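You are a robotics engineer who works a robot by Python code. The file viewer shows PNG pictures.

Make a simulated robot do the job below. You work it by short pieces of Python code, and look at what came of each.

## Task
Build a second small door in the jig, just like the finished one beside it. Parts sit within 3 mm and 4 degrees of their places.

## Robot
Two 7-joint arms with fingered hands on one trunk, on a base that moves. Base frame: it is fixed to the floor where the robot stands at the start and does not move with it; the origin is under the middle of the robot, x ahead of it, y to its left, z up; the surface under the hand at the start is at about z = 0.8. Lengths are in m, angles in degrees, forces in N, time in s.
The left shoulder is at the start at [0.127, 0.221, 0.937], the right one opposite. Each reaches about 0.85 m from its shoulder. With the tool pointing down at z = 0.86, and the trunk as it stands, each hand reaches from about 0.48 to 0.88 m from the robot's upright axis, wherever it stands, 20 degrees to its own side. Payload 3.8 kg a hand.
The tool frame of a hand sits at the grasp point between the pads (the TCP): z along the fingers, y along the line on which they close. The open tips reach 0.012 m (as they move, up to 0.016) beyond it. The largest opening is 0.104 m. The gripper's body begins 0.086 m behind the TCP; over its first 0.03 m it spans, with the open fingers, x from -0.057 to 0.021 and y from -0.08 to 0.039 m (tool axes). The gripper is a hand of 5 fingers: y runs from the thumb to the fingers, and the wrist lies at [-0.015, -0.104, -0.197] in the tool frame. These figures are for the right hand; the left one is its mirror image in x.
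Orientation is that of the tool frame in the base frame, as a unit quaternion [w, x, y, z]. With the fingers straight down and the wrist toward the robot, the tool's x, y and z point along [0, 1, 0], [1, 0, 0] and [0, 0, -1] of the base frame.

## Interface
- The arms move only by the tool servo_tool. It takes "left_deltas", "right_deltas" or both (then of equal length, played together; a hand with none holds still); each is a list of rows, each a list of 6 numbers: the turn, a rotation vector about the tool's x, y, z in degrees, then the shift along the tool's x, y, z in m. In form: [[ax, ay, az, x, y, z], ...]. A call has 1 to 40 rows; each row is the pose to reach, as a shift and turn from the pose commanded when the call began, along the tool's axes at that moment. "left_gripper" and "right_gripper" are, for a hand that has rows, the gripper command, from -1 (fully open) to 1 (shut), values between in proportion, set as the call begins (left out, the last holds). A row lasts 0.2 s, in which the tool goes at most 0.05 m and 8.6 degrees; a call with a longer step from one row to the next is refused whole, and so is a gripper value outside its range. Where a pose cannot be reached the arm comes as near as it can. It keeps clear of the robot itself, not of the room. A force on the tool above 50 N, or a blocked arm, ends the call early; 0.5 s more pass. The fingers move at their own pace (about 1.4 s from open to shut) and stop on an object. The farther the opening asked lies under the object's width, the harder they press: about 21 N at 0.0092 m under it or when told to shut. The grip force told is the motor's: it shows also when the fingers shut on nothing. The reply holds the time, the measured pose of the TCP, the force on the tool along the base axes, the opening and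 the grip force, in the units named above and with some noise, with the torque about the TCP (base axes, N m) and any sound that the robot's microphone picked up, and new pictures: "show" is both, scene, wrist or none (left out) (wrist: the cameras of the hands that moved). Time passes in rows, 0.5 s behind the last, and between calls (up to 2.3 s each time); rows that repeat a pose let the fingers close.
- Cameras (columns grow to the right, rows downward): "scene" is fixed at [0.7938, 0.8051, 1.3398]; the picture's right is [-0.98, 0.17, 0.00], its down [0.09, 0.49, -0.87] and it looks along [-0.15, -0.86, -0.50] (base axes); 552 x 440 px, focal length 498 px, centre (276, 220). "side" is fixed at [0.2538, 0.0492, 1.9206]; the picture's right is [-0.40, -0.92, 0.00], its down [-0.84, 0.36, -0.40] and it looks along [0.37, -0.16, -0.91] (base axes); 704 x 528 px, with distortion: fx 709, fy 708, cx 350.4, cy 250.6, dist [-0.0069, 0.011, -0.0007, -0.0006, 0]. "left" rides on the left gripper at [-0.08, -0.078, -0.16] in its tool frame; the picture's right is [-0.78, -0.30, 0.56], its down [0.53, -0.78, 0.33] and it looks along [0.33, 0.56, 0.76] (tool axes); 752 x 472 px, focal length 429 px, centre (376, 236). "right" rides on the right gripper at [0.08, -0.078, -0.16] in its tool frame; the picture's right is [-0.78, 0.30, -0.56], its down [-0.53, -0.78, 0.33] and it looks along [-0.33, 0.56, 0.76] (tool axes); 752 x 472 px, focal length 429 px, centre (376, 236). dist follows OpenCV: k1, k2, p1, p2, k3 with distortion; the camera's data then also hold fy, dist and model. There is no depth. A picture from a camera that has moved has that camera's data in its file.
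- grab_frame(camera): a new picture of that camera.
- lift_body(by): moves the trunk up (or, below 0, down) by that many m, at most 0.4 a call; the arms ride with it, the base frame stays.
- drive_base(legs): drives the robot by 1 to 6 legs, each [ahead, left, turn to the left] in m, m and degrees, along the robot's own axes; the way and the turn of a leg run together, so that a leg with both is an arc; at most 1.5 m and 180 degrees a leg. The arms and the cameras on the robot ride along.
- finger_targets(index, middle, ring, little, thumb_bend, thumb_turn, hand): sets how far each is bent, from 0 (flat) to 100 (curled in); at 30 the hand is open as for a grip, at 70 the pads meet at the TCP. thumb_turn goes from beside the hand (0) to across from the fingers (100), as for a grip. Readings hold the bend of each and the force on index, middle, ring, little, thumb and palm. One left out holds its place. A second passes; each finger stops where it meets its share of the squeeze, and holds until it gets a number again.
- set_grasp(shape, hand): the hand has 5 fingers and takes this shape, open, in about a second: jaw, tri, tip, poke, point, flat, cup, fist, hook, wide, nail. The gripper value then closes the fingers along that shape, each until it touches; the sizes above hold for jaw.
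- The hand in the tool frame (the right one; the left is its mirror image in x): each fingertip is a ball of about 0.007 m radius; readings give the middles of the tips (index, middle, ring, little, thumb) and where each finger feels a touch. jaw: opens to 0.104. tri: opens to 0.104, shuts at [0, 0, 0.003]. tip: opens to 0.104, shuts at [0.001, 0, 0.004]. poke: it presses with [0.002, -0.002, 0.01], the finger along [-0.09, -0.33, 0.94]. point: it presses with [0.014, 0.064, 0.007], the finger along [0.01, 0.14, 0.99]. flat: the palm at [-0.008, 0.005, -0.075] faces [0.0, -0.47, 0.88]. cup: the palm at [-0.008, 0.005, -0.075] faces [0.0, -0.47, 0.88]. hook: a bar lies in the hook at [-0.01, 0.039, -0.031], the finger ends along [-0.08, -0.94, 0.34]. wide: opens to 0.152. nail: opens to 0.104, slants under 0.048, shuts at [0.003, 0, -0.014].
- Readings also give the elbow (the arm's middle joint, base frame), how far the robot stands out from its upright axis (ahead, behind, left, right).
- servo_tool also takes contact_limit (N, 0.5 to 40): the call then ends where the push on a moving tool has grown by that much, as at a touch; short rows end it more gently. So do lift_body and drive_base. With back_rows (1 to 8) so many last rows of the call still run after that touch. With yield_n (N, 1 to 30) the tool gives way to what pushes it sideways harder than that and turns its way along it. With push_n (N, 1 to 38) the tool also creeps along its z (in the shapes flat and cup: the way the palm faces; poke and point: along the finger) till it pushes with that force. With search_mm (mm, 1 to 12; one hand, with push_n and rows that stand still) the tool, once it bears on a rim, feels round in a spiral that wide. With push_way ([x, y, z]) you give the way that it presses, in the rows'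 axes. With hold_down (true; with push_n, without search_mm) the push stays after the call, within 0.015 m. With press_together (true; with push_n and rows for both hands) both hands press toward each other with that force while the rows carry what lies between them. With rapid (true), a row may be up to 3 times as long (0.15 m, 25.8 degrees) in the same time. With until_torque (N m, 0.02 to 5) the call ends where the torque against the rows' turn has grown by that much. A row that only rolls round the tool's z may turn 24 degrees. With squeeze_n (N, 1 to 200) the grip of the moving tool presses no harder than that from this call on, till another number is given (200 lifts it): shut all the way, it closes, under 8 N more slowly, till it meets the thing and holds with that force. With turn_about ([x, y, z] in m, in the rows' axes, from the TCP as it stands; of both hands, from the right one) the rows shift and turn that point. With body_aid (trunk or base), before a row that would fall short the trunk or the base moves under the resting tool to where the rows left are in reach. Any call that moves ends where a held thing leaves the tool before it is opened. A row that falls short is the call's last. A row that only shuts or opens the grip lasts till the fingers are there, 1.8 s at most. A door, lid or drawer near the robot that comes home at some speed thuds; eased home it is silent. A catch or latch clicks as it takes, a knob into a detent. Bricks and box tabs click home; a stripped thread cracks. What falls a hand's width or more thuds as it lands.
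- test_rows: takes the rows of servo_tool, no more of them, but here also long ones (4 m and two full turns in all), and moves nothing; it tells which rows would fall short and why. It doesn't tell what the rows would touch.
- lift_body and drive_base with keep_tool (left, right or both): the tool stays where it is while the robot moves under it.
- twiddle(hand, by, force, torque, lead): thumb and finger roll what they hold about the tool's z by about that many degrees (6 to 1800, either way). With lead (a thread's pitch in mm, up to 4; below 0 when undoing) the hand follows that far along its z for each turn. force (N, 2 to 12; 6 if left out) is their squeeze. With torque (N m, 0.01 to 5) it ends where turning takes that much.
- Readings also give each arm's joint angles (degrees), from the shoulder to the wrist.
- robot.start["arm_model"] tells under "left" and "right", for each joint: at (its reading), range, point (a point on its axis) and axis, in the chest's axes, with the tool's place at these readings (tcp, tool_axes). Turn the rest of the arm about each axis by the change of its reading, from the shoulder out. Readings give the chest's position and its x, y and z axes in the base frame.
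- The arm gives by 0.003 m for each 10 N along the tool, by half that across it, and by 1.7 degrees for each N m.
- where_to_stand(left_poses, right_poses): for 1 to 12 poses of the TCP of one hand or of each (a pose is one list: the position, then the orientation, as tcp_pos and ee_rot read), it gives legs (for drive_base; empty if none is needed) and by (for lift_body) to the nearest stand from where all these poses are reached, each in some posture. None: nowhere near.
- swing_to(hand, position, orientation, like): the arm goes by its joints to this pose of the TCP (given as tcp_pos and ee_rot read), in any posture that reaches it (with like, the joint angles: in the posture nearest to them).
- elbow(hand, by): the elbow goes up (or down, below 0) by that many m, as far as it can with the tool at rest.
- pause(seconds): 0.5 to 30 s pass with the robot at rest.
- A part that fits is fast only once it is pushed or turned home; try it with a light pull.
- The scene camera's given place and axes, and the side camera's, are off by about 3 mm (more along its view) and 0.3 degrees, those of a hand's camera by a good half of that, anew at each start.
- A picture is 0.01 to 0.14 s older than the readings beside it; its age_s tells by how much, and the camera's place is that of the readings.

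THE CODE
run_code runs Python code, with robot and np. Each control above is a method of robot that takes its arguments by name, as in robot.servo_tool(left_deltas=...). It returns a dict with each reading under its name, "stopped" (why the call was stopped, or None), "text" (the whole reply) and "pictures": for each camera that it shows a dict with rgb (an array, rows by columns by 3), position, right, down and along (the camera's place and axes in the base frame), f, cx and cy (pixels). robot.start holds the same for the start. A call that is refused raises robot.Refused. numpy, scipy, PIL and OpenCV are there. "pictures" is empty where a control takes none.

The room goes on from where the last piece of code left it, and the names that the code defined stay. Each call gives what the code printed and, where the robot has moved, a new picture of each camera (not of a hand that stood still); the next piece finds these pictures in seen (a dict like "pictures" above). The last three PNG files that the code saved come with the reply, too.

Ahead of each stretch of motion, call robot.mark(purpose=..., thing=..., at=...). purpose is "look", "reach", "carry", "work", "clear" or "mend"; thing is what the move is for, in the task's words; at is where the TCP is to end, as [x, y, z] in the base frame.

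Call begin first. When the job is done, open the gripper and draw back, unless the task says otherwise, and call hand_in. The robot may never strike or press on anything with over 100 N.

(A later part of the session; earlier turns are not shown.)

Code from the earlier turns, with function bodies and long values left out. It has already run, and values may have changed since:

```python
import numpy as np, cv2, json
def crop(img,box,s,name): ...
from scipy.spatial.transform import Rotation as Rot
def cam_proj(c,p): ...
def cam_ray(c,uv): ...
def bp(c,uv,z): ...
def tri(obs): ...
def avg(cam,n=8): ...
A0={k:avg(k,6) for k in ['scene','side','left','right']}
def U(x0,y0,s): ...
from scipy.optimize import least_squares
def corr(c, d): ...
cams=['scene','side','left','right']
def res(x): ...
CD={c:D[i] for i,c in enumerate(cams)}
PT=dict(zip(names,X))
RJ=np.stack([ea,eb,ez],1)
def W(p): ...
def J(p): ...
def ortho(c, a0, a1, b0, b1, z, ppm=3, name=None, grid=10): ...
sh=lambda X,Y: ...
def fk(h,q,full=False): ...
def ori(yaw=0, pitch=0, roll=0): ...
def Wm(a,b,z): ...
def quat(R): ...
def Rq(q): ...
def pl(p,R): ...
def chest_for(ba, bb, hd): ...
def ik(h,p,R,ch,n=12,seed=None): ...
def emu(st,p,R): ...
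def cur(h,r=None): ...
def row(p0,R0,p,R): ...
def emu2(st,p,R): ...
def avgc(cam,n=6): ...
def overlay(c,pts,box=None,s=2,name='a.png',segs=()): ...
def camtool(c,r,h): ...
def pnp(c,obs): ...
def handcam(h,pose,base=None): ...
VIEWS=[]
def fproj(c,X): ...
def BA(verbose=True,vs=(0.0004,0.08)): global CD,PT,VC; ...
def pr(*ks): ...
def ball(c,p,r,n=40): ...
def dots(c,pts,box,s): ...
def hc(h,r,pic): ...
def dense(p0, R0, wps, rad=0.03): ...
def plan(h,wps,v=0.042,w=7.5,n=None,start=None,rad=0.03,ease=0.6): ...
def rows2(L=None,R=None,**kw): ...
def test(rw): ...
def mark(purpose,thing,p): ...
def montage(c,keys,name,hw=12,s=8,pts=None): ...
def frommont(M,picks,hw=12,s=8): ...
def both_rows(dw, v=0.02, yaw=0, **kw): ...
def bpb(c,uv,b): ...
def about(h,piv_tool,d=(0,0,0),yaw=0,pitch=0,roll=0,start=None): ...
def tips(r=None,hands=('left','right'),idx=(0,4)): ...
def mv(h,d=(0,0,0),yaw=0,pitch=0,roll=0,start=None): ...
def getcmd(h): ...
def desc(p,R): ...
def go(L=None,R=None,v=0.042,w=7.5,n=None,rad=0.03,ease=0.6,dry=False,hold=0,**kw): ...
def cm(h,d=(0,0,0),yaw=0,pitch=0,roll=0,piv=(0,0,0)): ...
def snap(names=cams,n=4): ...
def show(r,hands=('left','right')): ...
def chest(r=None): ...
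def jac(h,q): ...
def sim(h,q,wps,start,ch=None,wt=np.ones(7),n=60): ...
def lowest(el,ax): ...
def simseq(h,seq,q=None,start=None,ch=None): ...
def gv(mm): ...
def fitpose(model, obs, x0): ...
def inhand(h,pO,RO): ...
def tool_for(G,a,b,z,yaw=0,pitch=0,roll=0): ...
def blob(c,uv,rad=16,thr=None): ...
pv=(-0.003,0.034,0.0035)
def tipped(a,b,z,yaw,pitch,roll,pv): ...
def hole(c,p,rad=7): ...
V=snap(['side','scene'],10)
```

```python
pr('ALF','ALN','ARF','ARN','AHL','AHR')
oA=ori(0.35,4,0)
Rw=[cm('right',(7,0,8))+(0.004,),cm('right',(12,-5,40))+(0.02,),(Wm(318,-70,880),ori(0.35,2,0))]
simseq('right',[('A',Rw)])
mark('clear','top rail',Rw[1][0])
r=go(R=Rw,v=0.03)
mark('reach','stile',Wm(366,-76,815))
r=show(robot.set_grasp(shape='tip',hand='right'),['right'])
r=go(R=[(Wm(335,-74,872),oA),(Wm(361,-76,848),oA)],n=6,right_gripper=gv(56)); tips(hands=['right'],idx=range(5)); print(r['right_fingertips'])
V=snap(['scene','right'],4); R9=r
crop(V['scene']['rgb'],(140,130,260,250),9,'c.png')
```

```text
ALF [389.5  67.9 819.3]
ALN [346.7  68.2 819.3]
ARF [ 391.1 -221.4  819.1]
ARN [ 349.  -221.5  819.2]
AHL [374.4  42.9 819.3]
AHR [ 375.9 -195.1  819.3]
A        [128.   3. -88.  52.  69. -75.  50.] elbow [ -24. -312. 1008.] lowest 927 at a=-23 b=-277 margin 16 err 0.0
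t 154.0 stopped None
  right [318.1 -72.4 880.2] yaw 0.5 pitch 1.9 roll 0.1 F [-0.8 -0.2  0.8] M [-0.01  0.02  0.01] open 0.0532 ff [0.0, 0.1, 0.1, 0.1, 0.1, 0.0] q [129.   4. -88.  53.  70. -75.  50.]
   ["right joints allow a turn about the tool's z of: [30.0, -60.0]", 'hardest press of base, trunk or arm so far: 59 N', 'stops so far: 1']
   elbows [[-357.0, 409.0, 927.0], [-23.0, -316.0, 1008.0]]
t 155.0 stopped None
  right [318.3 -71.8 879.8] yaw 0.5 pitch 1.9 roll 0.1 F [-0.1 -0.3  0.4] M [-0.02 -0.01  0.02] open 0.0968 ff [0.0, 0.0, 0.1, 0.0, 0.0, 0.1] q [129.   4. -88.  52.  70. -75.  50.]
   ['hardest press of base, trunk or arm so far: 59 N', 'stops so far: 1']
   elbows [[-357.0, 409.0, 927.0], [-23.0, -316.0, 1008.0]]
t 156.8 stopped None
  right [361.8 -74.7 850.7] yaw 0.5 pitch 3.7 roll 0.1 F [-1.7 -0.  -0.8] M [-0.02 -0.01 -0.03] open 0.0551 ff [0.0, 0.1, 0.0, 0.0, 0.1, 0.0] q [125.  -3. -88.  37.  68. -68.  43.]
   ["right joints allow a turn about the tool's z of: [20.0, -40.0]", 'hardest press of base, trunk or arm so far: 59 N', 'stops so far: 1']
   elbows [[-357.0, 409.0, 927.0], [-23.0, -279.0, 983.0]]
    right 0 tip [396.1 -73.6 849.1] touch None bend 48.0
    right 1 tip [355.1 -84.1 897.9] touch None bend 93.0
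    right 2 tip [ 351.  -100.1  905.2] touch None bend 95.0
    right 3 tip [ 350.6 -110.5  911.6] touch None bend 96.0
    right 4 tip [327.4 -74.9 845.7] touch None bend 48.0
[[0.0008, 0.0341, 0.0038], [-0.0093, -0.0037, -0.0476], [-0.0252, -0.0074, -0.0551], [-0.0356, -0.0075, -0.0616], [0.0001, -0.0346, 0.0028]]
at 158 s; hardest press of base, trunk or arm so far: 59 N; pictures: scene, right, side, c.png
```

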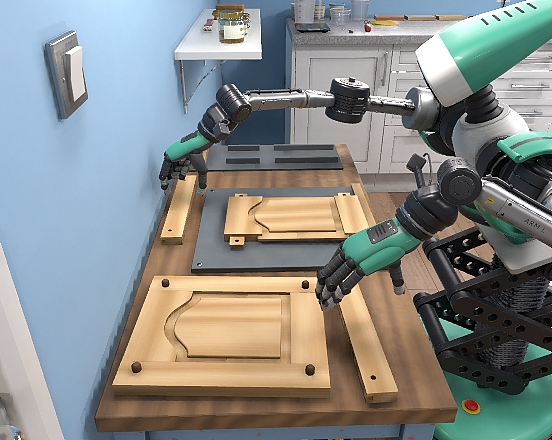

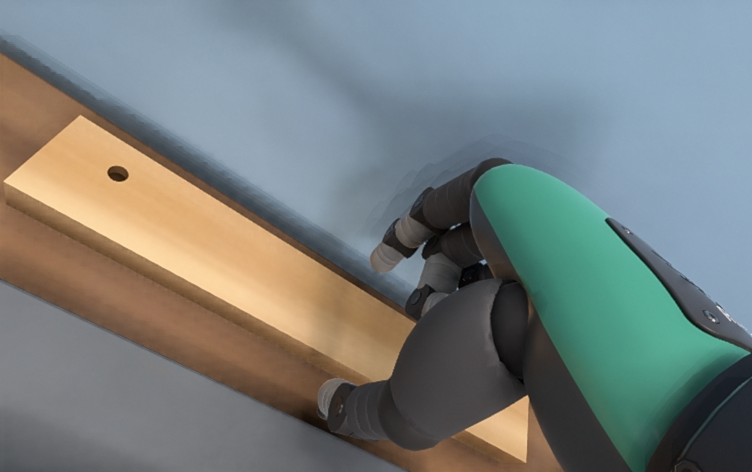

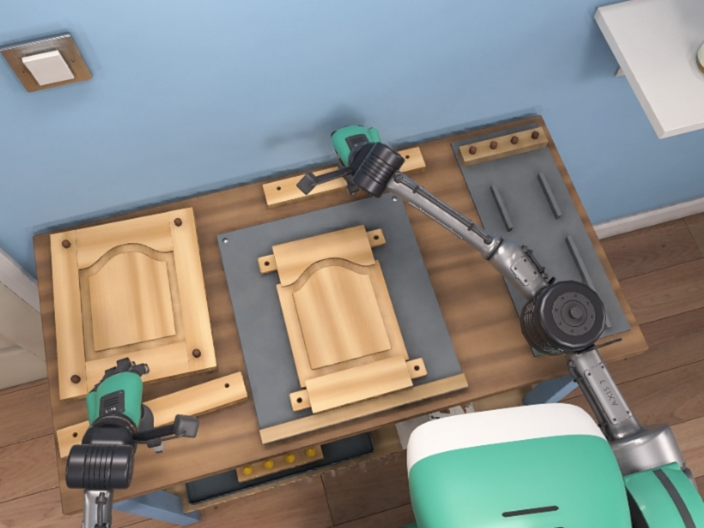

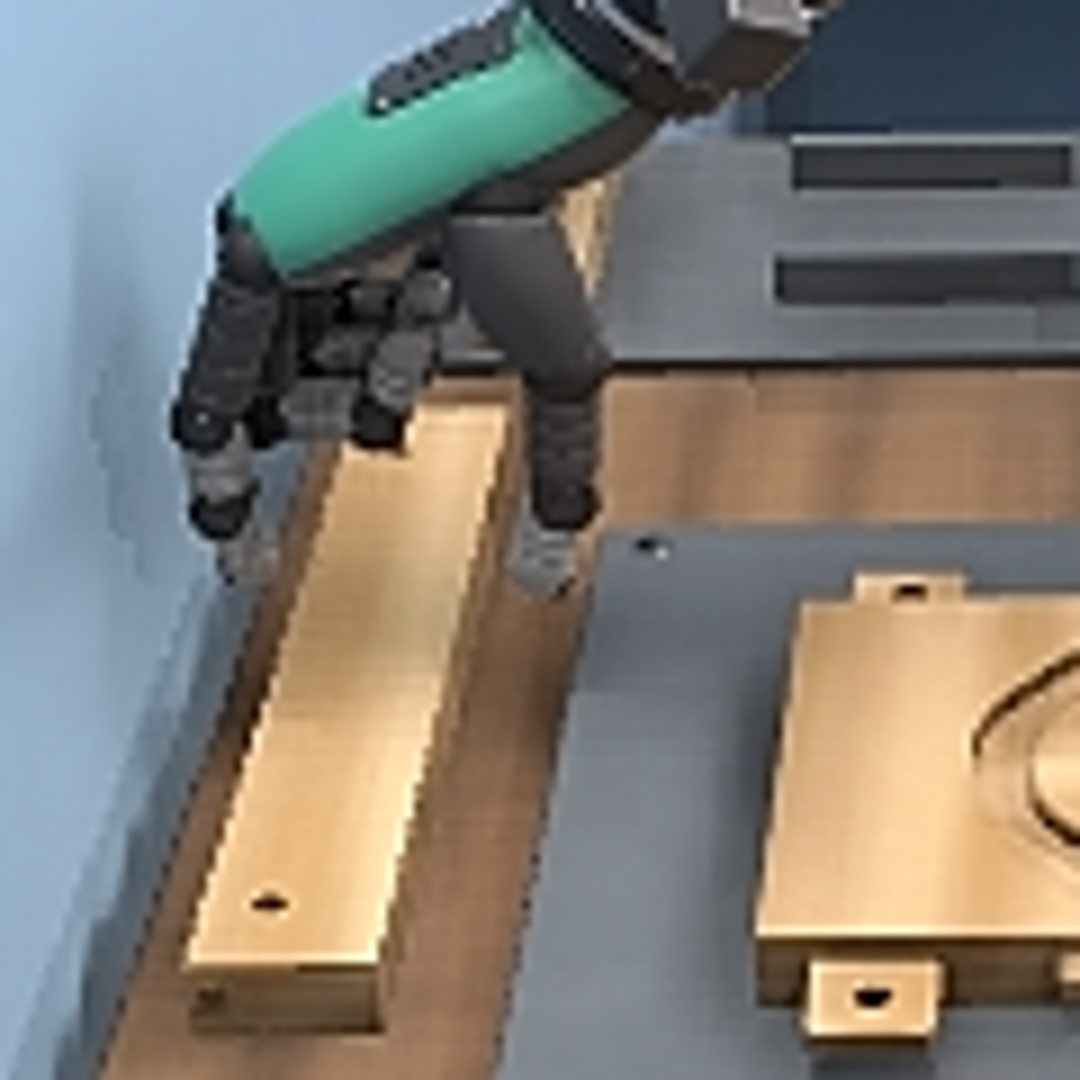

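```python
s9=U(140,130,9)
print('PIP',bpb(V['scene'],s9(171,425),-74),'tip',bpb(V['scene'],s9(250,555),-74),'thumb',bpb(V['scene'],s9(547,568),-75))
MR,i2=montage(V['right'],['AHL','ALF','ALN','ARN'],'a.png',hw=12)
print(MR)
V=snap(['side'],8)
for n,p in (('bL',Wm(0,96.4,825.5)),('bR',Wm(0,-93.6,825.5)),('tL',Wm(237.5,94.7,825.5)),('tR',Wm(236,-95,825.5))): print('  ',n,np.round(hole(V['side'],p,5)[0],1))
ortho(V['side'],-40,300,-130,130,0.8255,4,'b.png');
```

```text
PIP [408.8292 -74.     883.8667] tip [393.6679 -74.     848.8423] thumb [321.9646 -75.     843.8181]
{'AHL': (np.float64(118.39067251607344), np.float64(178.98537863029398)), 'ALF': (np.float64(83.81011382754178), np.float64(121.96291798371693)), 'ALN': (np.float64(5.176066350282554), np.float64(189.3292900530953)), 'ARN': (np.float64(522.7950165497813), np.float64(464.69298651038486))}
   bL [ -0.3  96.6 825.5]
   bR [ -0.1 -93.1 825.5]
   tL [236.5  94.5 825.5]
   tR [234.4 -95.2 825.5]
at 161 s; hardest press of base, trunk or arm so far: 59 N; pictures: a.png, b.png
```

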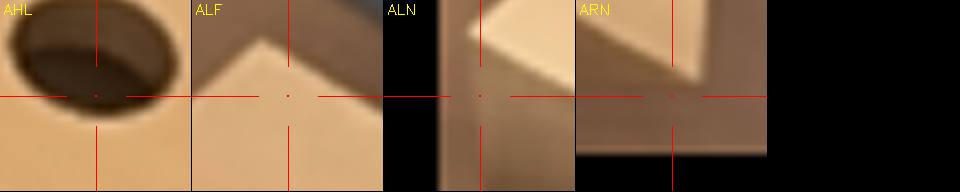

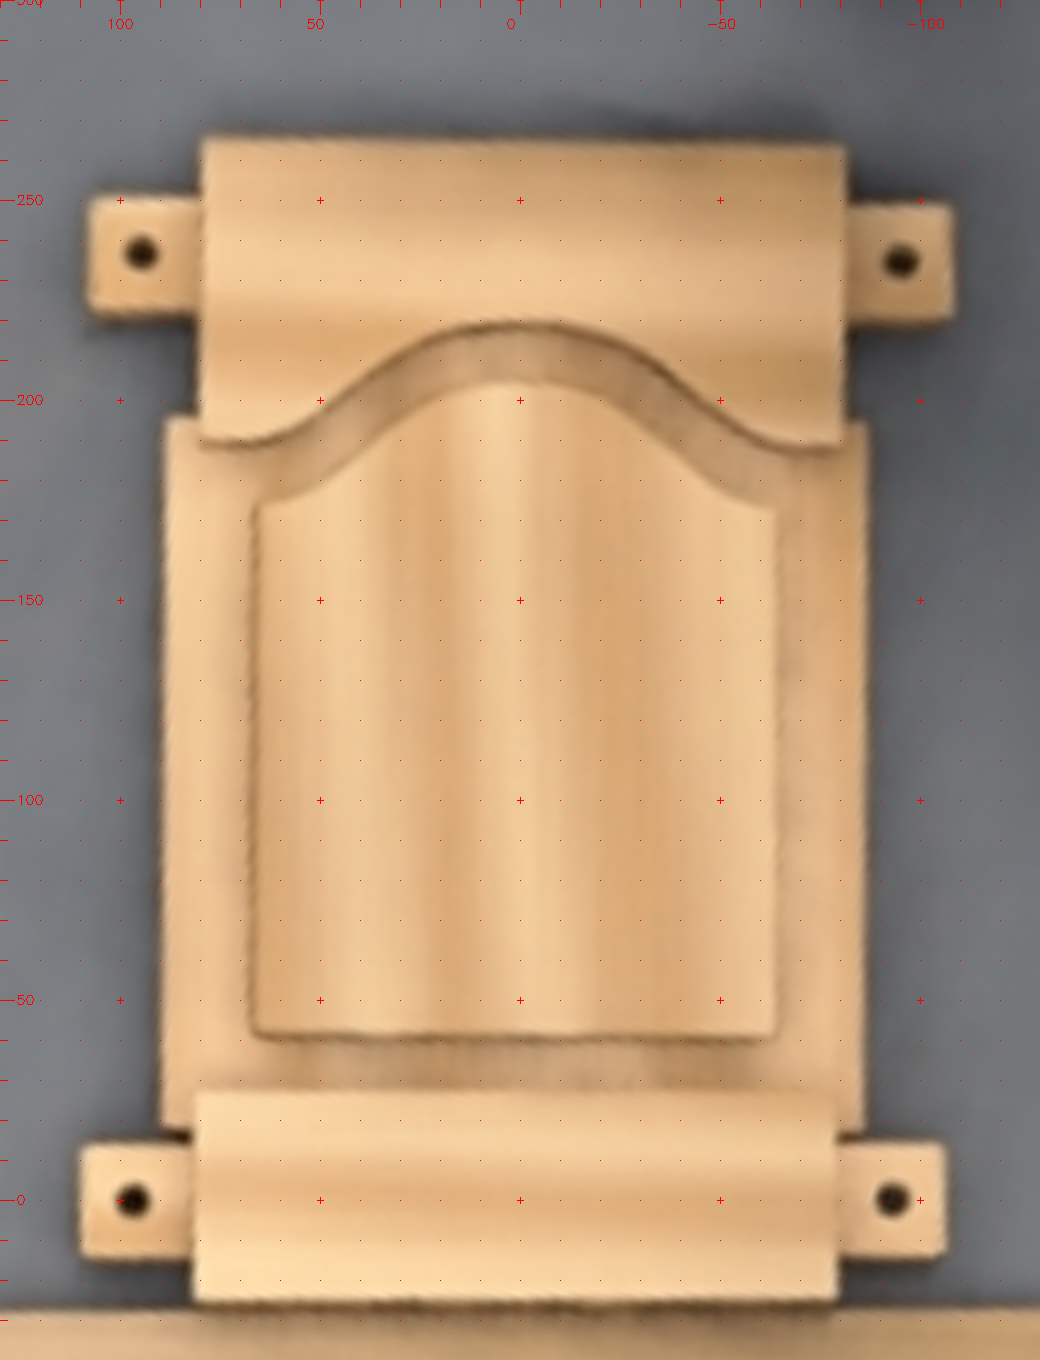

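```python
def profile(c,p0,p1,z,width=20,step=0.1):
    p0=np.array(p0,float);p1=np.array(p1,float);L=np.linalg.norm(p1-p0);d=(p1-p0)/L;n=np.array([-d[1],d[0]])
    t=np.arange(0,L,step);w=np.linspace(-width/2,width/2,21)
    P_=p0+t[:,None,None]*d+w[None,:,None]*n
    uv=cam_proj(c,W(np.c_[P_.reshape(-1,2)/1000,np.full(P_.shape[0]*21,z/1000)])).reshape(len(t),21,2)-0.5
    im=cv2.remap(c['rgb'].astype(np.float32),uv[...,0].astype(np.float32),uv[...,1].astype(np.float32),cv2.INTER_CUBIC).mean(1)
    return t,im,p0,d
def edge(c,p0,p1,z,width=20,sign=0):
    t,im,p0,d=profile(c,p0,p1,z,width)
    from scipy.ndimage import gaussian_filter1d
    g=gaussian_filter1d(im[:,0],6,order=1); g=np.abs(g) if sign==0 else g*sign
    i=np.argmax(g); m=(g>0.6*g[i])&(np.abs(t-t[i])<2); return p0+d*np.sum(t[m]*g[m])/np.sum(g[m])
c=V['side']
for b in (55,0,-55):
    e1=edge(c,(255,b),(272,b),830.6,sign=-1); e0=edge(c,(-32,b),(-20,b),830.6,sign=1); print('mine',b,e1[0].round(2),e0[0].round(2),(e1[0]-e0[0]).round(2))
S0=corr(A0['side'],CD['side'])
for b in (265,320,380):
    d=np.array([np.cos(np.radians(-2.8)),np.sin(np.radians(-2.8))]); m=np.array([239.5+(b-323)*0.049,b])
    e1=edge(S0,m+d*137,m+d*153,819.3,sign=-1); e0=edge(S0,m-d*153,m-d*137,819.3,sign=1); print('door',b,np.linalg.norm(e1-e0).round(2))
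e1=edge(S0,(369,60),(369,76),819.3,sign=-1); e0=edge(S0,(369,-230),(369,-213),819.3,sign=1); print('stile A',e1,e0,e1[1]-e0[1])
for b in (100,-97):
    print('tenon',b,[edge(c,(a0,b),(a0+12,b),825.3,6,sign=s)[0].round(2) for a0,s in ((-21,1),(9,-1),(215,1),(244,-1))])
print('fence',edge(c,(-33,135),(-22,135),820,20,sign=-1),edge(c,(-33,-135),(-22,-135),820,20,sign=-1))
```

```text
mine 55 262.74 -26.09 288.83
mine 0 262.2 -25.96 288.16
mine -55 261.61 -25.85 287.46
door 265 289.61
door 320 289.66
door 380 289.56
stile A [369.     68.811] [ 369.     -221.7005] 290.51149213764376
tenon 100 [np.float64(-14.58), np.float64(13.99), np.float64(222.16), np.float64(250.8)]
tenon -97 [np.float64(-14.2), np.float64(14.15), np.float64(219.94), np.float64(248.9)]
fence [-27.0621 135.    ] [ -26.3954 -135.    ]
at 161 s; hardest press of base, trunk or arm so far: 59 N; pictures: none, as the robot has not moved
```

```python
def offset(c,obs,rot=False,pts=None):
    # where the hand truly is, less its reading (jig axes, mm)
    pts=pts or PT
    def cc(x):
        c2=dict(c); c2['position']=c['position']+RJ@x[:3]/1000
        Q=Rot.from_rotvec(RJ@np.radians(x[3:])).as_matrix(); pv_=c['position']+0.17*c['along']
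        c2['position']=pv_+Q@(c['position']-pv_)+RJ@x[:3]/1000
        for k in('right','down','along'): c2[k]=Q@c[k]
        return c2
    f=lambda x:np.r_[np.concatenate([cam_proj(cc(x),pts[k])[0]-uv for k,uv in obs.items()])/0.5,x[:3]/3,x[3:]/(0.3 if rot else 0.15)]
    s=least_squares(f,np.zeros(6)); print('offset',np.round(s.x,2),'res',np.round(s.fun[:-6]*0.5,1)); return s.x,cc(s.x)
cA=hc('right',R9,avgc('right',3))
oA_=frommont(MR,{'AHL':(94,55),'ALF':(261,37),'ALN':(466,31),'ARN':(702,83)})
offA,_=offset(cA,oA_)
VIEWS.append(dict(cam='right',c=handcam('right',cur('right',R9),cA),obs=oA_))
o0=ori(0,0,0)
Rw=[(Wm(300,-90,858),ori(0,2,0)),(Wm(243,-101,852),o0,0.012),(Wm(243,-101,826),o0)]
simseq('right',[('n',Rw)])
mark('mend','top rail',Wm(251,-101,826))
r=go(R=Rw,v=0.03); tips(hands=['right'])
V=snap(['right','side','scene'],4)
PT['tL']=Wm(236.7,94.6,825.4); PT['tFL']=Wm(263.0,79.7,830.6); PT['tNL']=Wm(188,80.5,830.6); PT['tNR']=Wm(186.2,-79.5,830.6); PT['tFR']=Wm(261.2,-80.3,830.6); PT['tR']=Wm(234.5,-95.2,825.4)
overlay(V['right'],[PT[k] for k in ('tL','tFL','tNL','tNR','tFR','tR','scrR','scrL','jigFR','AHR','AHL')],(0,0,752,472),2,'a.png')
```

```text
offset [-0.61 -1.24 -3.43  0.02 -0.05 -0.01] res [-0.6 -1.2  2.   0.3 -1.1  0.9 -0.1 -0.2]
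n        [126.  20. -90.  85.  66. -79.  66.] elbow [ -29. -398.  991.] lowest 925 at a=-21 b=-285 margin 21 err 0.0
t 164.7 stopped None
  right [ 242.1 -100.9  826.4] yaw 0.3 pitch 0.2 roll 0.2 F [ 0.5 -1.1  0.1] M [-0.01  0.01 -0.03] open 0.0566 ff [0.1, 0.1, 0.0, 0.0, 0.1, 0.0] q [128.  20. -92.  85.  68. -78.  67.]
   ["right joints allow a turn about the tool's z of: [80.0, -110.0]", 'hardest press of base, trunk or arm so far: 59 N', 'stops so far: 1']
   elbows [[-353.0, 409.0, 922.0], [-31.0, -401.0, 996.0]]
    right 0 tip [ 275.9 -100.6  822.2] touch None bend 48.0
    right 4 tip [ 206.4 -101.7  823.1] touch None bend 47.0
at 166 s; hardest press of base, trunk or arm so far: 59 N; pictures: scene, right, side, a.png
```

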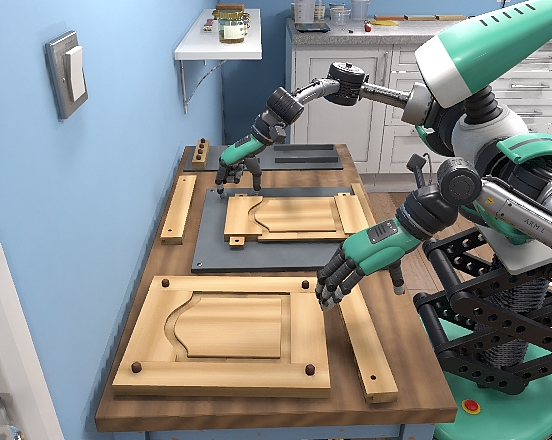

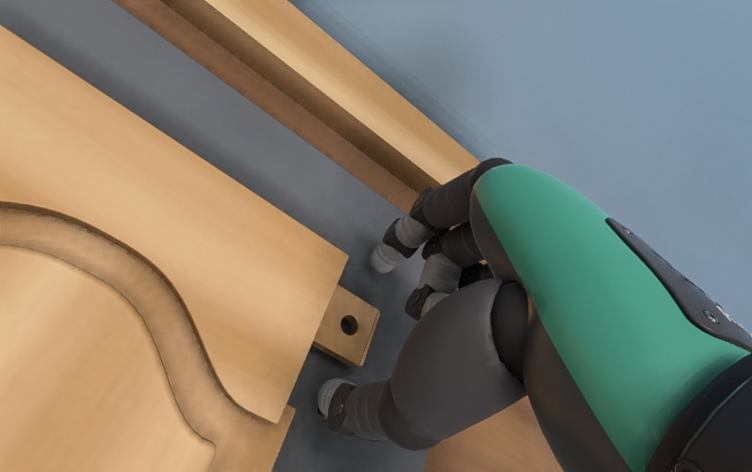

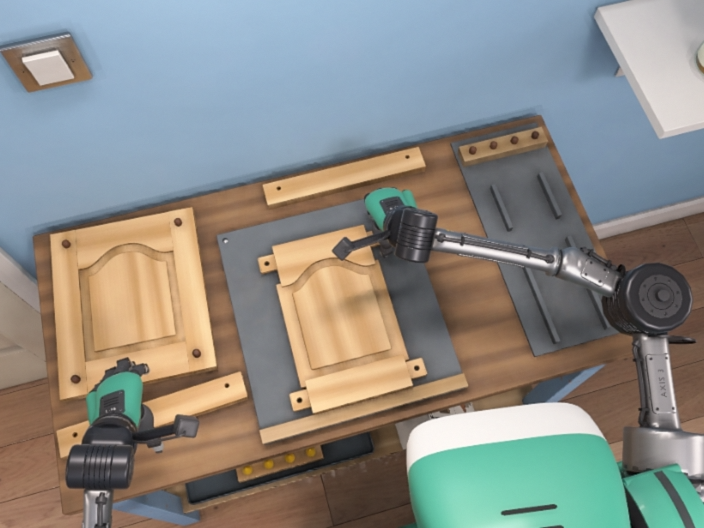

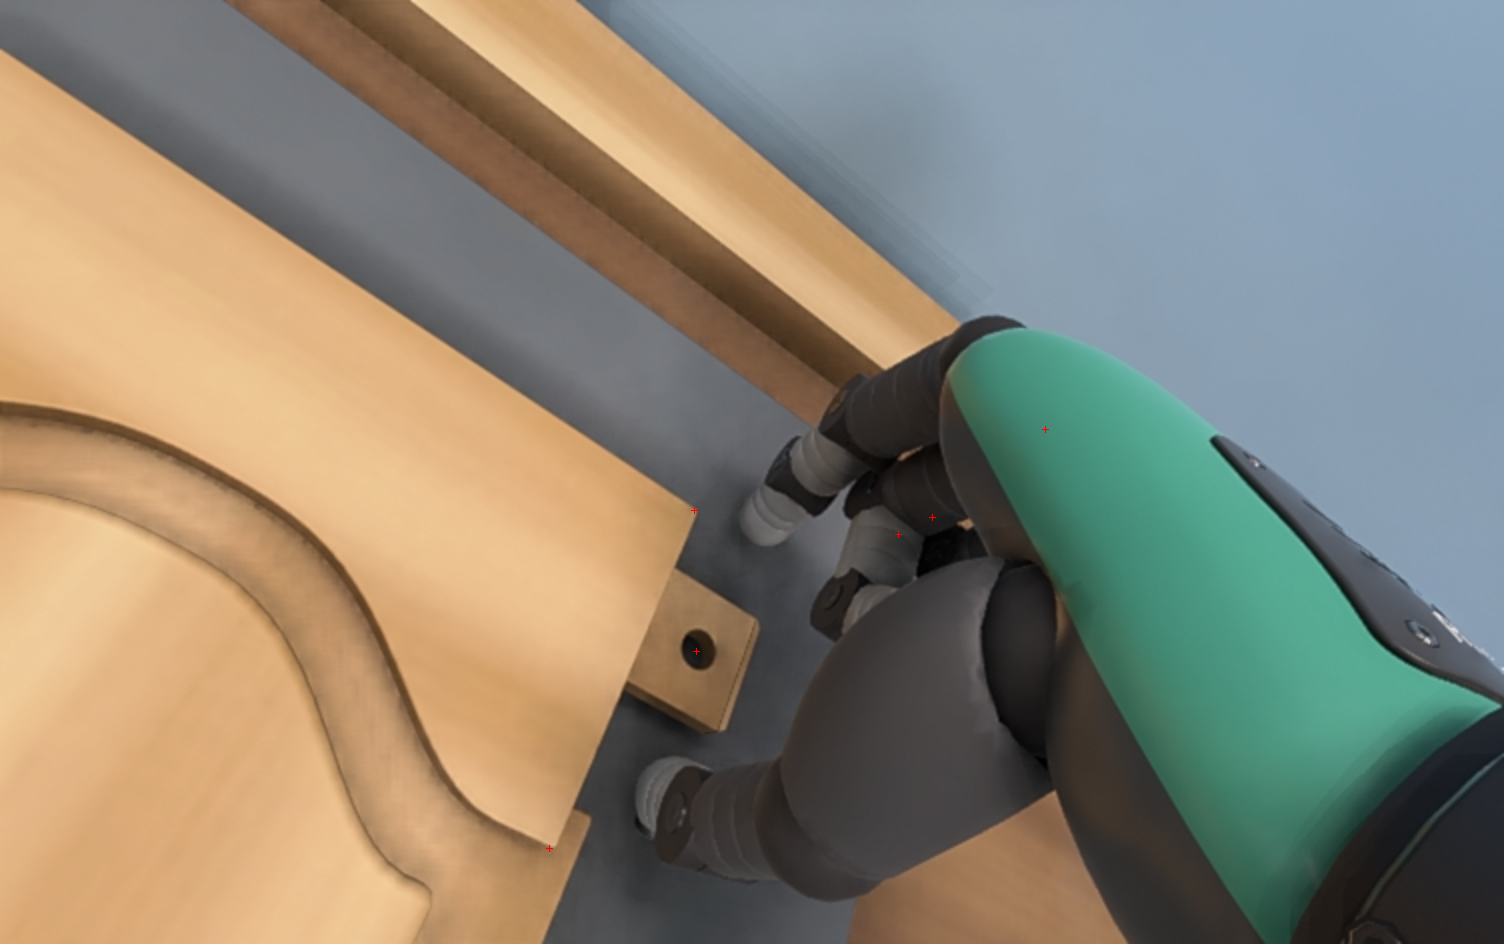

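```python
def tenon_now():
    V=snap(['right','side'],4)
    a=hole(V['side'],Wm(237,94.6,825.5),5)[0]
    u,e=blob(V['right'],cam_proj(V['right'],Wm(236,-95.2,825.4))[0],17); b=J(bp(V['right'],u,0.8254))*1000
    print('left hole',np.round(a,1),'right hole',np.round(b,1),e); return V
V=tenon_now()
r=go(R=[cm('right',(7.8,0.5,0))],v=0.002); tips(hands=['right'])
V=tenon_now()
```

```text
left hole [236.5  94.5 825.5] right hole [234.9 -95.6 825.4] [16.8039 20.156 ]
t 170.9 stopped None
  right [ 249.8 -100.   825.6] yaw 0.3 pitch 0.1 roll 0.4 F [ 0.4  0.4 -0.1] M [ 0.   -0.03 -0.01] open 0.0567 ff [0.1, 0.0, 0.1, 0.1, 0.2, 0.0] q [127.  20. -91.  83.  68. -77.  65.]
   ["right joints allow a turn about the tool's z of: [70.0, -100.0]", 'hardest press of base, trunk or arm so far: 59 N', 'stops so far: 1']
   elbows [[-353.0, 409.0, 922.0], [-28.0, -396.0, 996.0]]
    right 0 tip [283.6 -99.7 821.3] touch None bend 48.0
    right 4 tip [ 214.1 -100.8  822.4] touch None bend 47.0
left hole [236.5  94.5 825.5] right hole [234.4 -94.8 825.4] [17.5651 21.0159]
at 172 s; hardest press of base, trunk or arm so far: 59 N; pictures: scene, right, side
```

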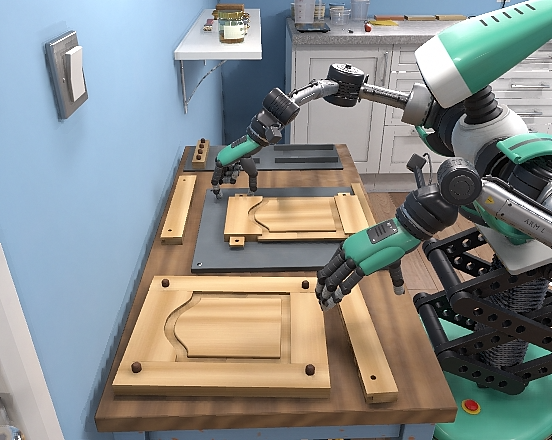

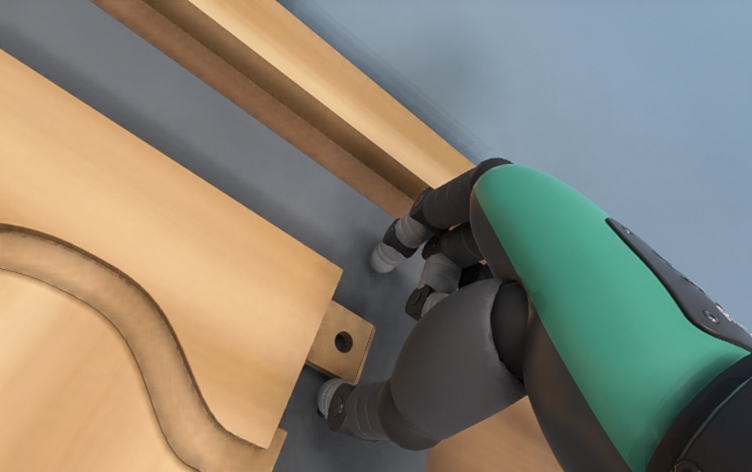

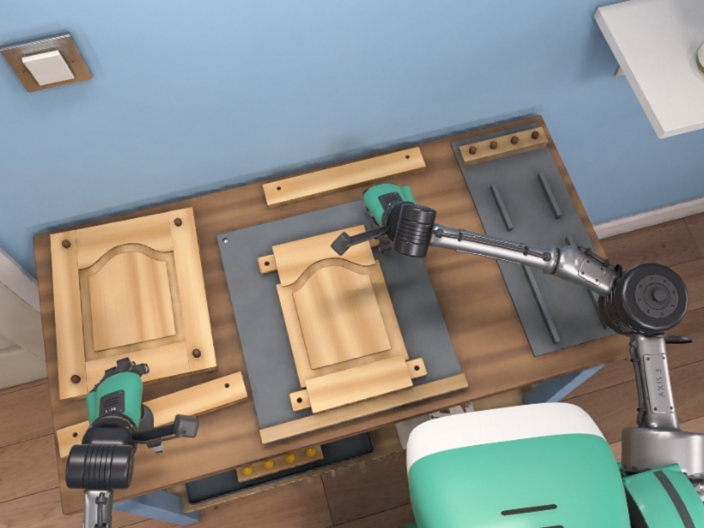

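```python
r=go(R=[cm('right',(3.2,0,0))],v=0.002); tips(hands=['right'])
V=tenon_now()
c=V['side']
print([edge(c,(255,b),(272,b),830.6,sign=-1)[0].round(2) for b in (60,30,0,-30)])
ortho(V['side'],150,300,-130,130,0.8255,4,'b.png');
```

```text
t 174.7 stopped None
  right [ 252.5 -100.6  827.5] yaw 0.3 pitch 0.1 roll 0.4 F [-0.7  1.   0.4] M [-0.01  0.02 -0.02] open 0.057 ff [0.1, 0.0, 0.0, 0.0, 0.1, 0.0] q [127.  19. -91.  82.  68. -77.  65.]
   ["right joints allow a turn about the tool's z of: [70.0, -100.0]", 'hardest press of base, trunk or arm so far: 59 N', 'stops so far: 1']
   elbows [[-353.0, 409.0, 922.0], [-29.0, -395.0, 997.0]]
    right 0 tip [ 286.3 -100.3  823.2] touch None bend 48.0
    right 4 tip [ 216.8 -101.3  824.3] touch None bend 47.0
left hole [236.   94.7 825.5] right hole [237.3 -95.7 825.4] [17.8026 21.0229]
[np.float64(262.84), np.float64(262.99), np.float64(263.29), np.float64(263.31)]
at 176 s; hardest press of base, trunk or arm so far: 59 N; pictures: scene, side, b.png
```

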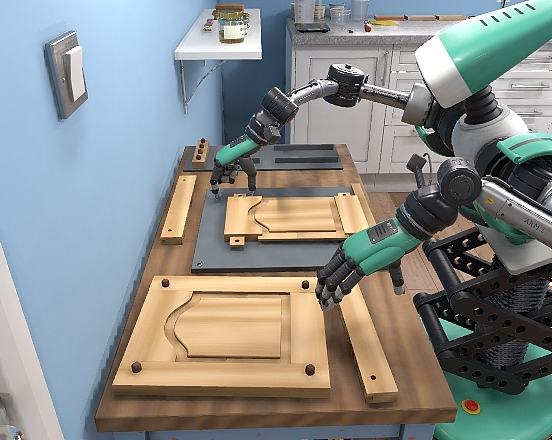

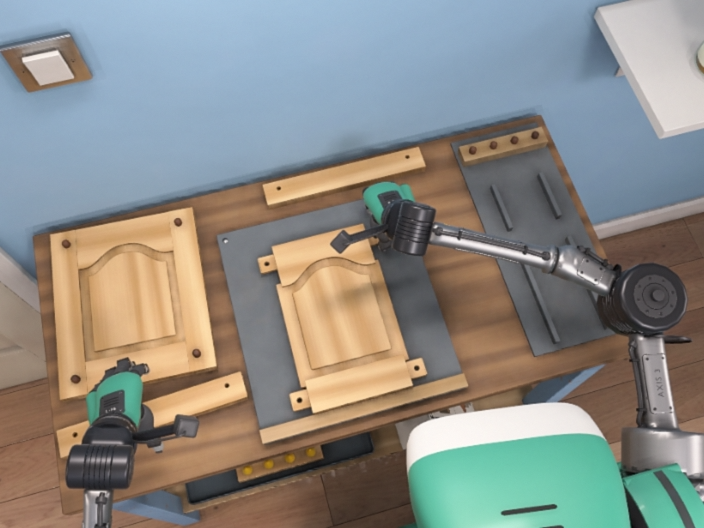

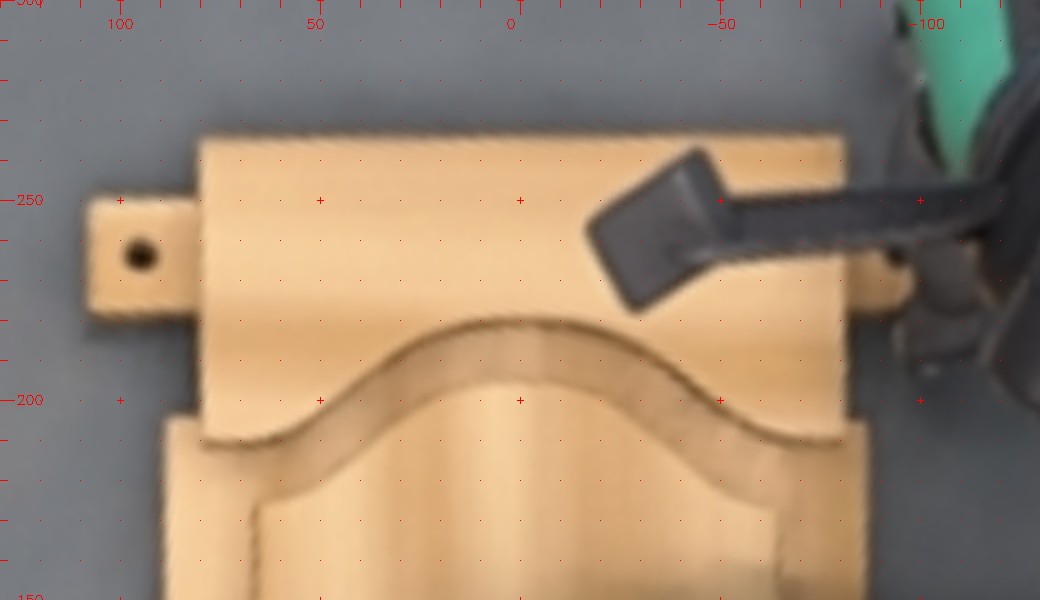

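```python
oB=ori(3.2,2,-4)
Rw=[cm('right',(-3,-1,4))+(0.003,),(Wm(250,-100,852),o0,0.015),(Wm(367.5,-76,852),oA,0.012),(Wm(368,-76,836),oA)]
Lw=[(Wm(41.5,317,836),oB)]
simseq('right',[('A',Rw)]); simseq('left',[('B',Lw)])
mark('reach','stiles',Wm(368,-76,817))
r=go(R=Rw,L=Lw,v=0.03,left_gripper=gv(58))
r=go(R=[(Wm(368,-76,817),oA)],L=[(Wm(41.5,317,815),oB)],v=0.006,contact_limit=3); tips(hands=['right']); tips(hands=['left'],idx=range(5))
V=snap(['right','left','scene'],3)
crop(V['scene']['rgb'],(140,130,260,250),9,'c.png')
```

```text
A        [124.  -4. -90.  35.  69. -65.  43.] elbow [ -21. -274.  982.] lowest 919 at a=-21 b=-274 margin 18 err 0.0
B        [130. 110. -85. 127.  87. -71.  22.] elbow [-375.  404.  918.] lowest 849 at a=-375 b=404 margin 17 err 0.0
t 177.9 stopped None
  left [ 41.9 316.8 834.8] yaw 3.1 pitch 1.7 roll -4.1 F [-0.7  0.6 -0.3] M [0.01 0.   0.  ] open 0.0582 ff [0.0, 0.0, 0.1, 0.1, 0.0, 0.0] q [128. 110. -85. 126.  87. -70.  22.]
  right [368.  -75.9 837.2] yaw 0.4 pitch 3.7 roll -0.1 F [-0.1  0.2  0.4] M [-0.   -0.04  0.01] open 0.057 ff [0.0, 0.1, 0.0, 0.0, 0.0, 0.0] q [123.  -5. -88.  33.  68. -66.  42.]
   ["left joints allow a turn about the tool's z of: [130.0, -70.0]", "right joints allow a turn about the tool's z of: [10.0, -40.0]", 'hardest press of base, trunk or arm so far: 59 N', 'stops so far: 1']
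   elbows [[-375.0, 404.0, 923.0], [-23.0, -270.0, 985.0]]
t 179.5 stopped None
  left [ 40.  317.2 813.6] yaw 3.1 pitch 1.6 roll -4.1 F [ 0.2 -0.4 -0.7] M [-0.   -0.04 -0.03] open 0.0582 ff [0.0, 0.1, 0.0, 0.0, 0.0, 0.0] q [127. 112. -86. 128.  86. -68.  22.]
  right [366.9 -75.2 816.8] yaw 0.4 pitch 3.7 roll -0.1 F [ 0.5 -0.   0. ] M [ 0.01 -0.01  0.01] open 0.057 ff [0.0, 0.0, 0.0, 0.1, 0.0, 0.0] q [123.  -3. -92.  37.  70. -64.  45.]
   ["left joints allow a turn about the tool's z of: [170.0, -80.0]", "right joints allow a turn about the tool's z of: [20.0, -40.0]", 'hardest press of base, trunk or arm so far: 59 N', 'stops so far: 1']
   elbows [[-383.0, 401.0, 922.0], [-18.0, -276.0, 975.0]]
    right 0 tip [400.9 -74.9 814.7] touch None bend 48.0
    right 4 tip [331.5 -76.  811.3] touch None bend 47.0
    left 0 tip [ 76.4 312.2 811.5] touch None bend 47.0
    left 1 tip [ 76.6 329.4 809.5] touch None bend 47.0
    left 2 tip [ 75.6 346.9 811.9] touch None bend 47.0
    left 3 tip [ 72.  361.6 821.5] touch None bend 48.0
    left 4 tip [  2.9 314.9 809.6] touch None bend 48.0
at 179 s; hardest press of base, trunk or arm so far: 59 N; pictures: scene, right, left, side, c.png
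```

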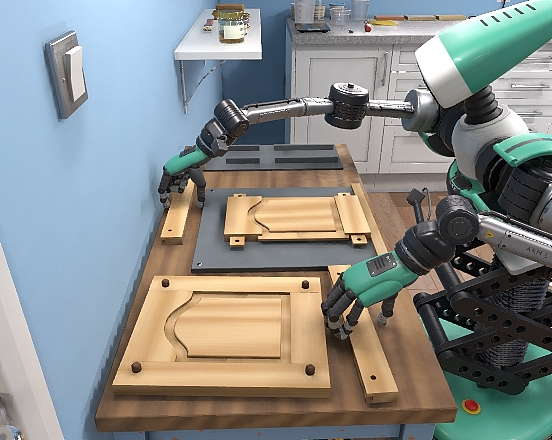

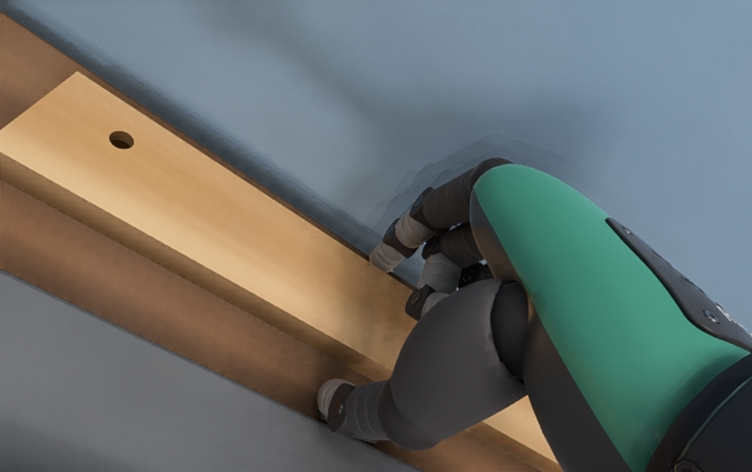

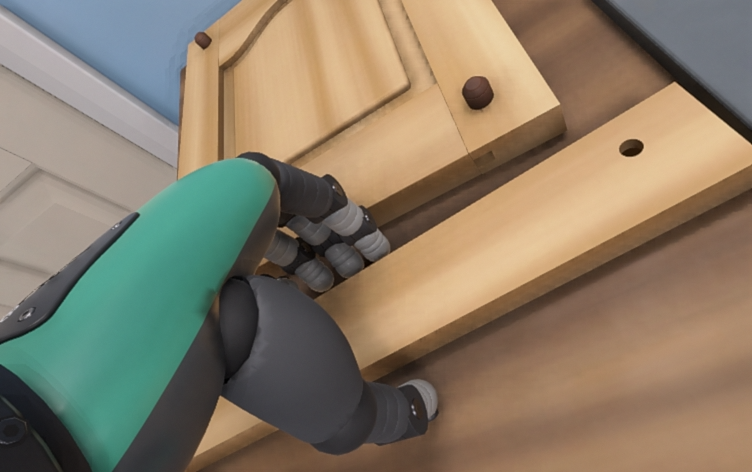

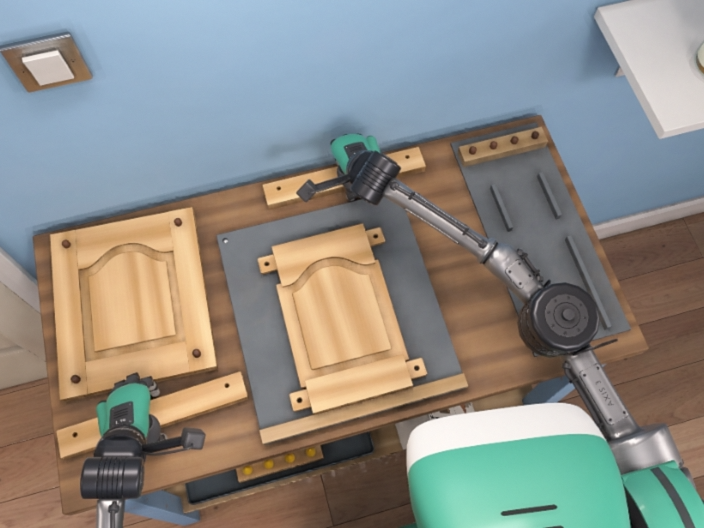

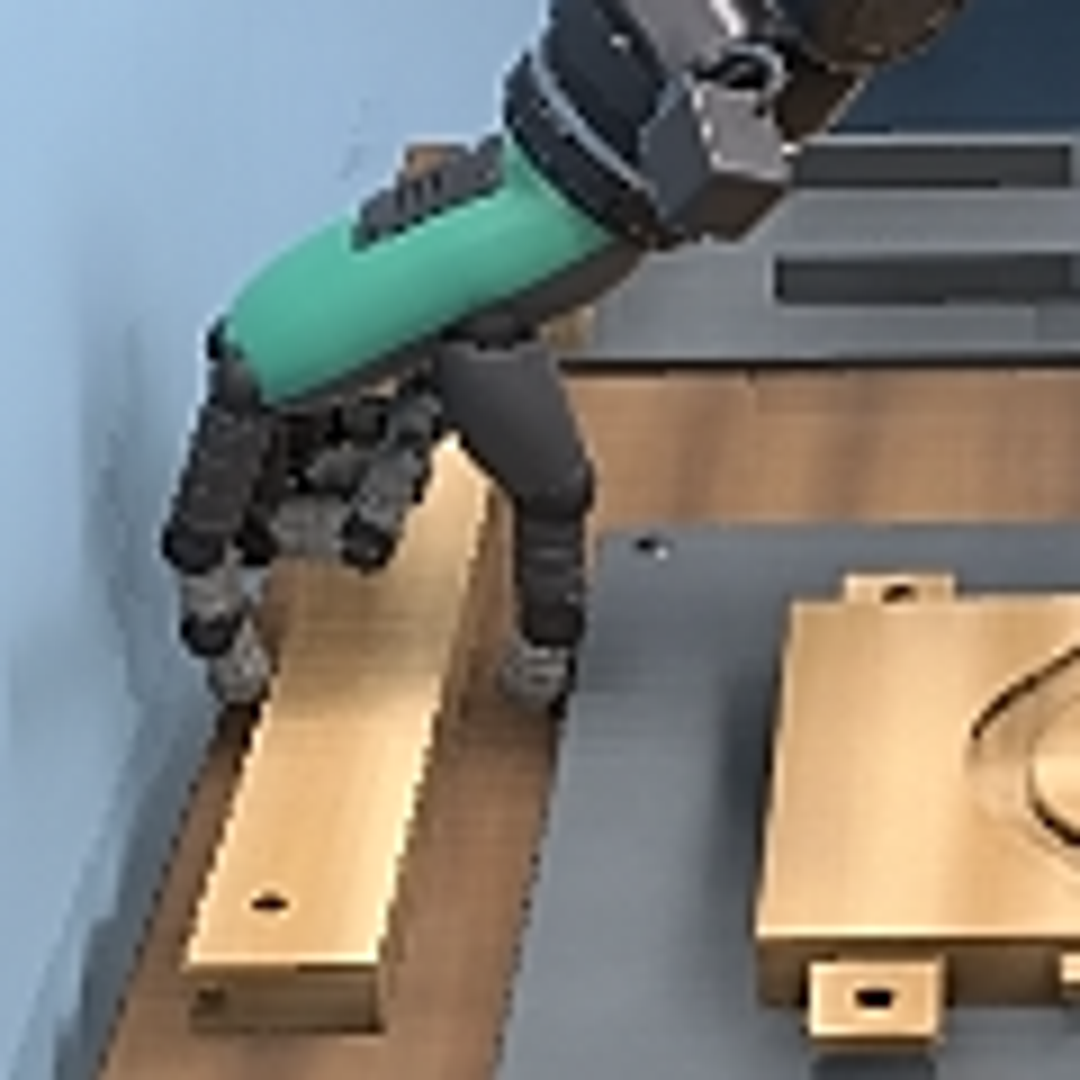

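```python
r=go(R=[cm('right',(0.5,-0.7,-1))],L=[cm('left',(0,1,0))],n=2,hold=4,right_gripper=1,left_gripper=1,squeeze_n=14); tips(hands=['right']); tips(hands=['left'],idx=range(5))
print(r['left_finger_force'],r['right_finger_force'])
```

```text
t 181.8 stopped None
  left [ 40.7 318.  813. ] yaw 3.0 pitch 1.6 roll -4.1 F [-0.4 -0.4  0.7] M [-0.02  0.05 -0.03] open 0.0363 ff [7.0, 4.3, 2.1, 0.0, 13.2, 0.0] q [127. 112. -86. 127.  86. -68.  22.]
  right [368.7 -76.5 816. ] yaw 0.4 pitch 3.7 roll -0.1 F [0.5 1.1 0.7] M [-0.02  0.03 -0.02] open 0.036 ff [13.1, 0.1, 0.0, 0.0, 13.0, 0.0] q [123.  -3. -92.  37.  70. -64.  45.]
   ["left joints allow a turn about the tool's z of: [170.0, -80.0]", "right joints allow a turn about the tool's z of: [20.0, -40.0]", 'hardest press of base, trunk or arm so far: 59 N', 'stops so far: 1']
   elbows [[-383.0, 401.0, 922.0], [-18.0, -276.0, 975.0]]
    right 0 tip [393.8 -76.1 813.3] touch [389.1 -77.2 812.8] bend 56.0
    right 4 tip [343.1 -76.6 811.3] touch [348.6 -76.5 811.6] bend 56.0
    left 0 tip [ 65.4 313.  810. ] touch [ 62.3 313.1 812.2] bend 56.0
    left 1 tip [ 63.5 329.7 809.1] touch [ 60.5 330.1 808.6] bend 57.0
    left 2 tip [ 64.1 347.5 811.9] touch [ 59.3 347.3 811.7] bend 57.0
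    left 3 tip [ 79.6 364.6 823. ] touch None bend 45.0
    left 4 tip [ 13.7 315.  809.7] touch [ 20.7 316.  809.4] bend 55.0
13.9 13.9
at 182 s; hardest press of base, trunk or arm so far: 59 N; pictures: scene, right, left, side
```

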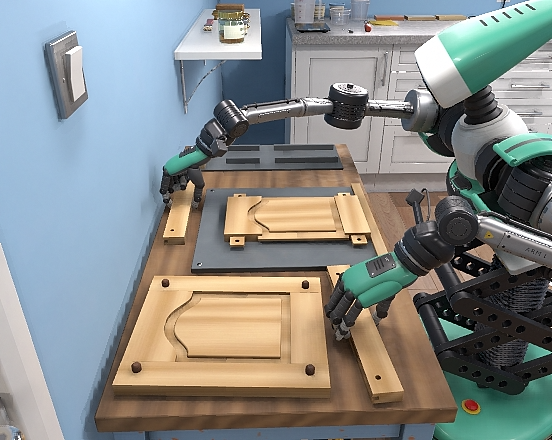

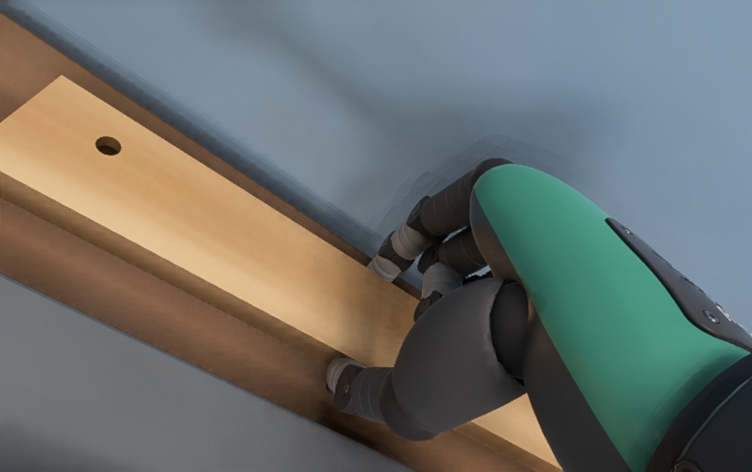

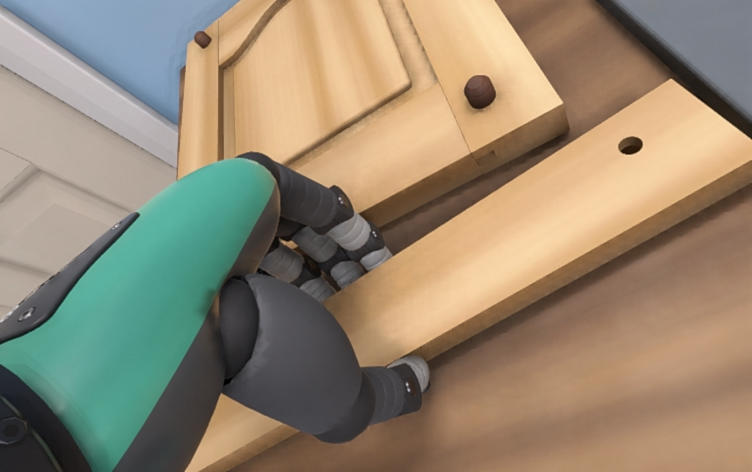

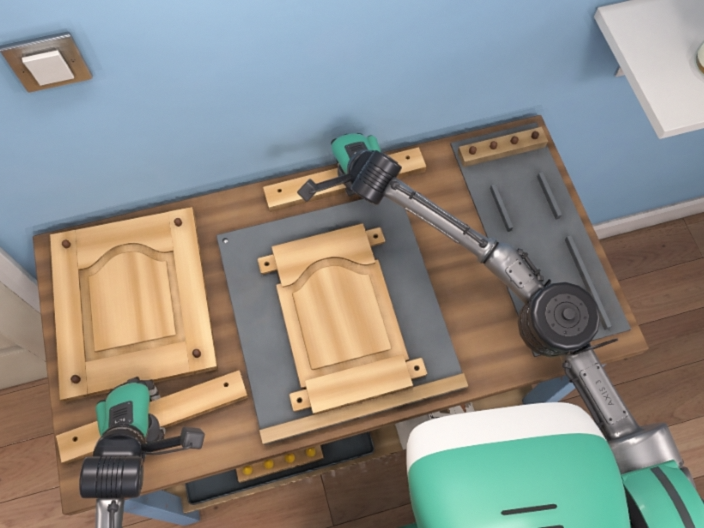

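```python
mark('carry','stiles',Wm(119,-135,828))
r=go(R=[cm('right',(-1,0,25))+(0.012,),cm('right',(-15,0,52))],L=[cm('left',(0,0,25))+(0.012,),cm('left',(2,-5,50))],v=0.012); tips(hands=['right']); tips(hands=['left'],idx=range(5))
V=snap(cams,4)
crop(V['scene']['rgb'],(150,130,250,250),9,'a.png')
crop(V['scene']['rgb'],(310,230,430,400),7,'b.png')
```

```text
t 183.5 stopped None
  left [ 44.9 313.3 864.4] yaw 2.9 pitch 2.0 roll -4.1 F [-0.8  1.  -1. ] M [ 0.   -0.03  0.  ] open 0.0361 ff [6.9, 4.9, 2.0, 0.0, 13.3, 0.0] q [129. 108. -78. 125.  90. -75.  23.]
  right [353.4 -76.6 867.8] yaw 0.4 pitch 3.8 roll -0.2 F [-0.5 -0.4 -1.2] M [ 0.   -0.02  0.01] open 0.036 ff [13.1, 0.0, 0.0, 0.0, 13.1, 0.1] q [128.  -1. -89.  41.  70. -70.  45.]
   ["left joints allow a turn about the tool's z of: [120.0, -60.0]", "right joints allow a turn about the tool's z of: [20.0, -40.0]", 'hardest press of base, trunk or arm so far: 59 N', 'stops so far: 1']
   elbows [[-367.0, 405.0, 927.0], [-19.0, -287.0, 998.0]]
    right 0 tip [378.5 -76.2 865.2] touch [374.3 -77.1 865.1] bend 56.0
    right 4 tip [327.8 -76.8 863.1] touch [332.6 -77.3 863.5] bend 56.0
    left 0 tip [ 69.6 308.2 861.6] touch [ 66.3 307.6 863.8] bend 57.0
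    left 1 tip [ 67.8 324.9 860.6] touch [ 63.8 324.8 860.4] bend 57.0
    left 2 tip [ 68.8 342.2 862.6] touch [ 63.7 341.  864.2] bend 57.0
    left 3 tip [ 83.8 358.1 874.3] touch None bend 45.0
    left 4 tip [ 18.  311.5 860.1] touch [ 22.7 311.8 860.5] bend 55.0
at 184 s; hardest press of base, trunk or arm so far: 59 N; pictures: scene, right, left, side, a.png, b.png
```

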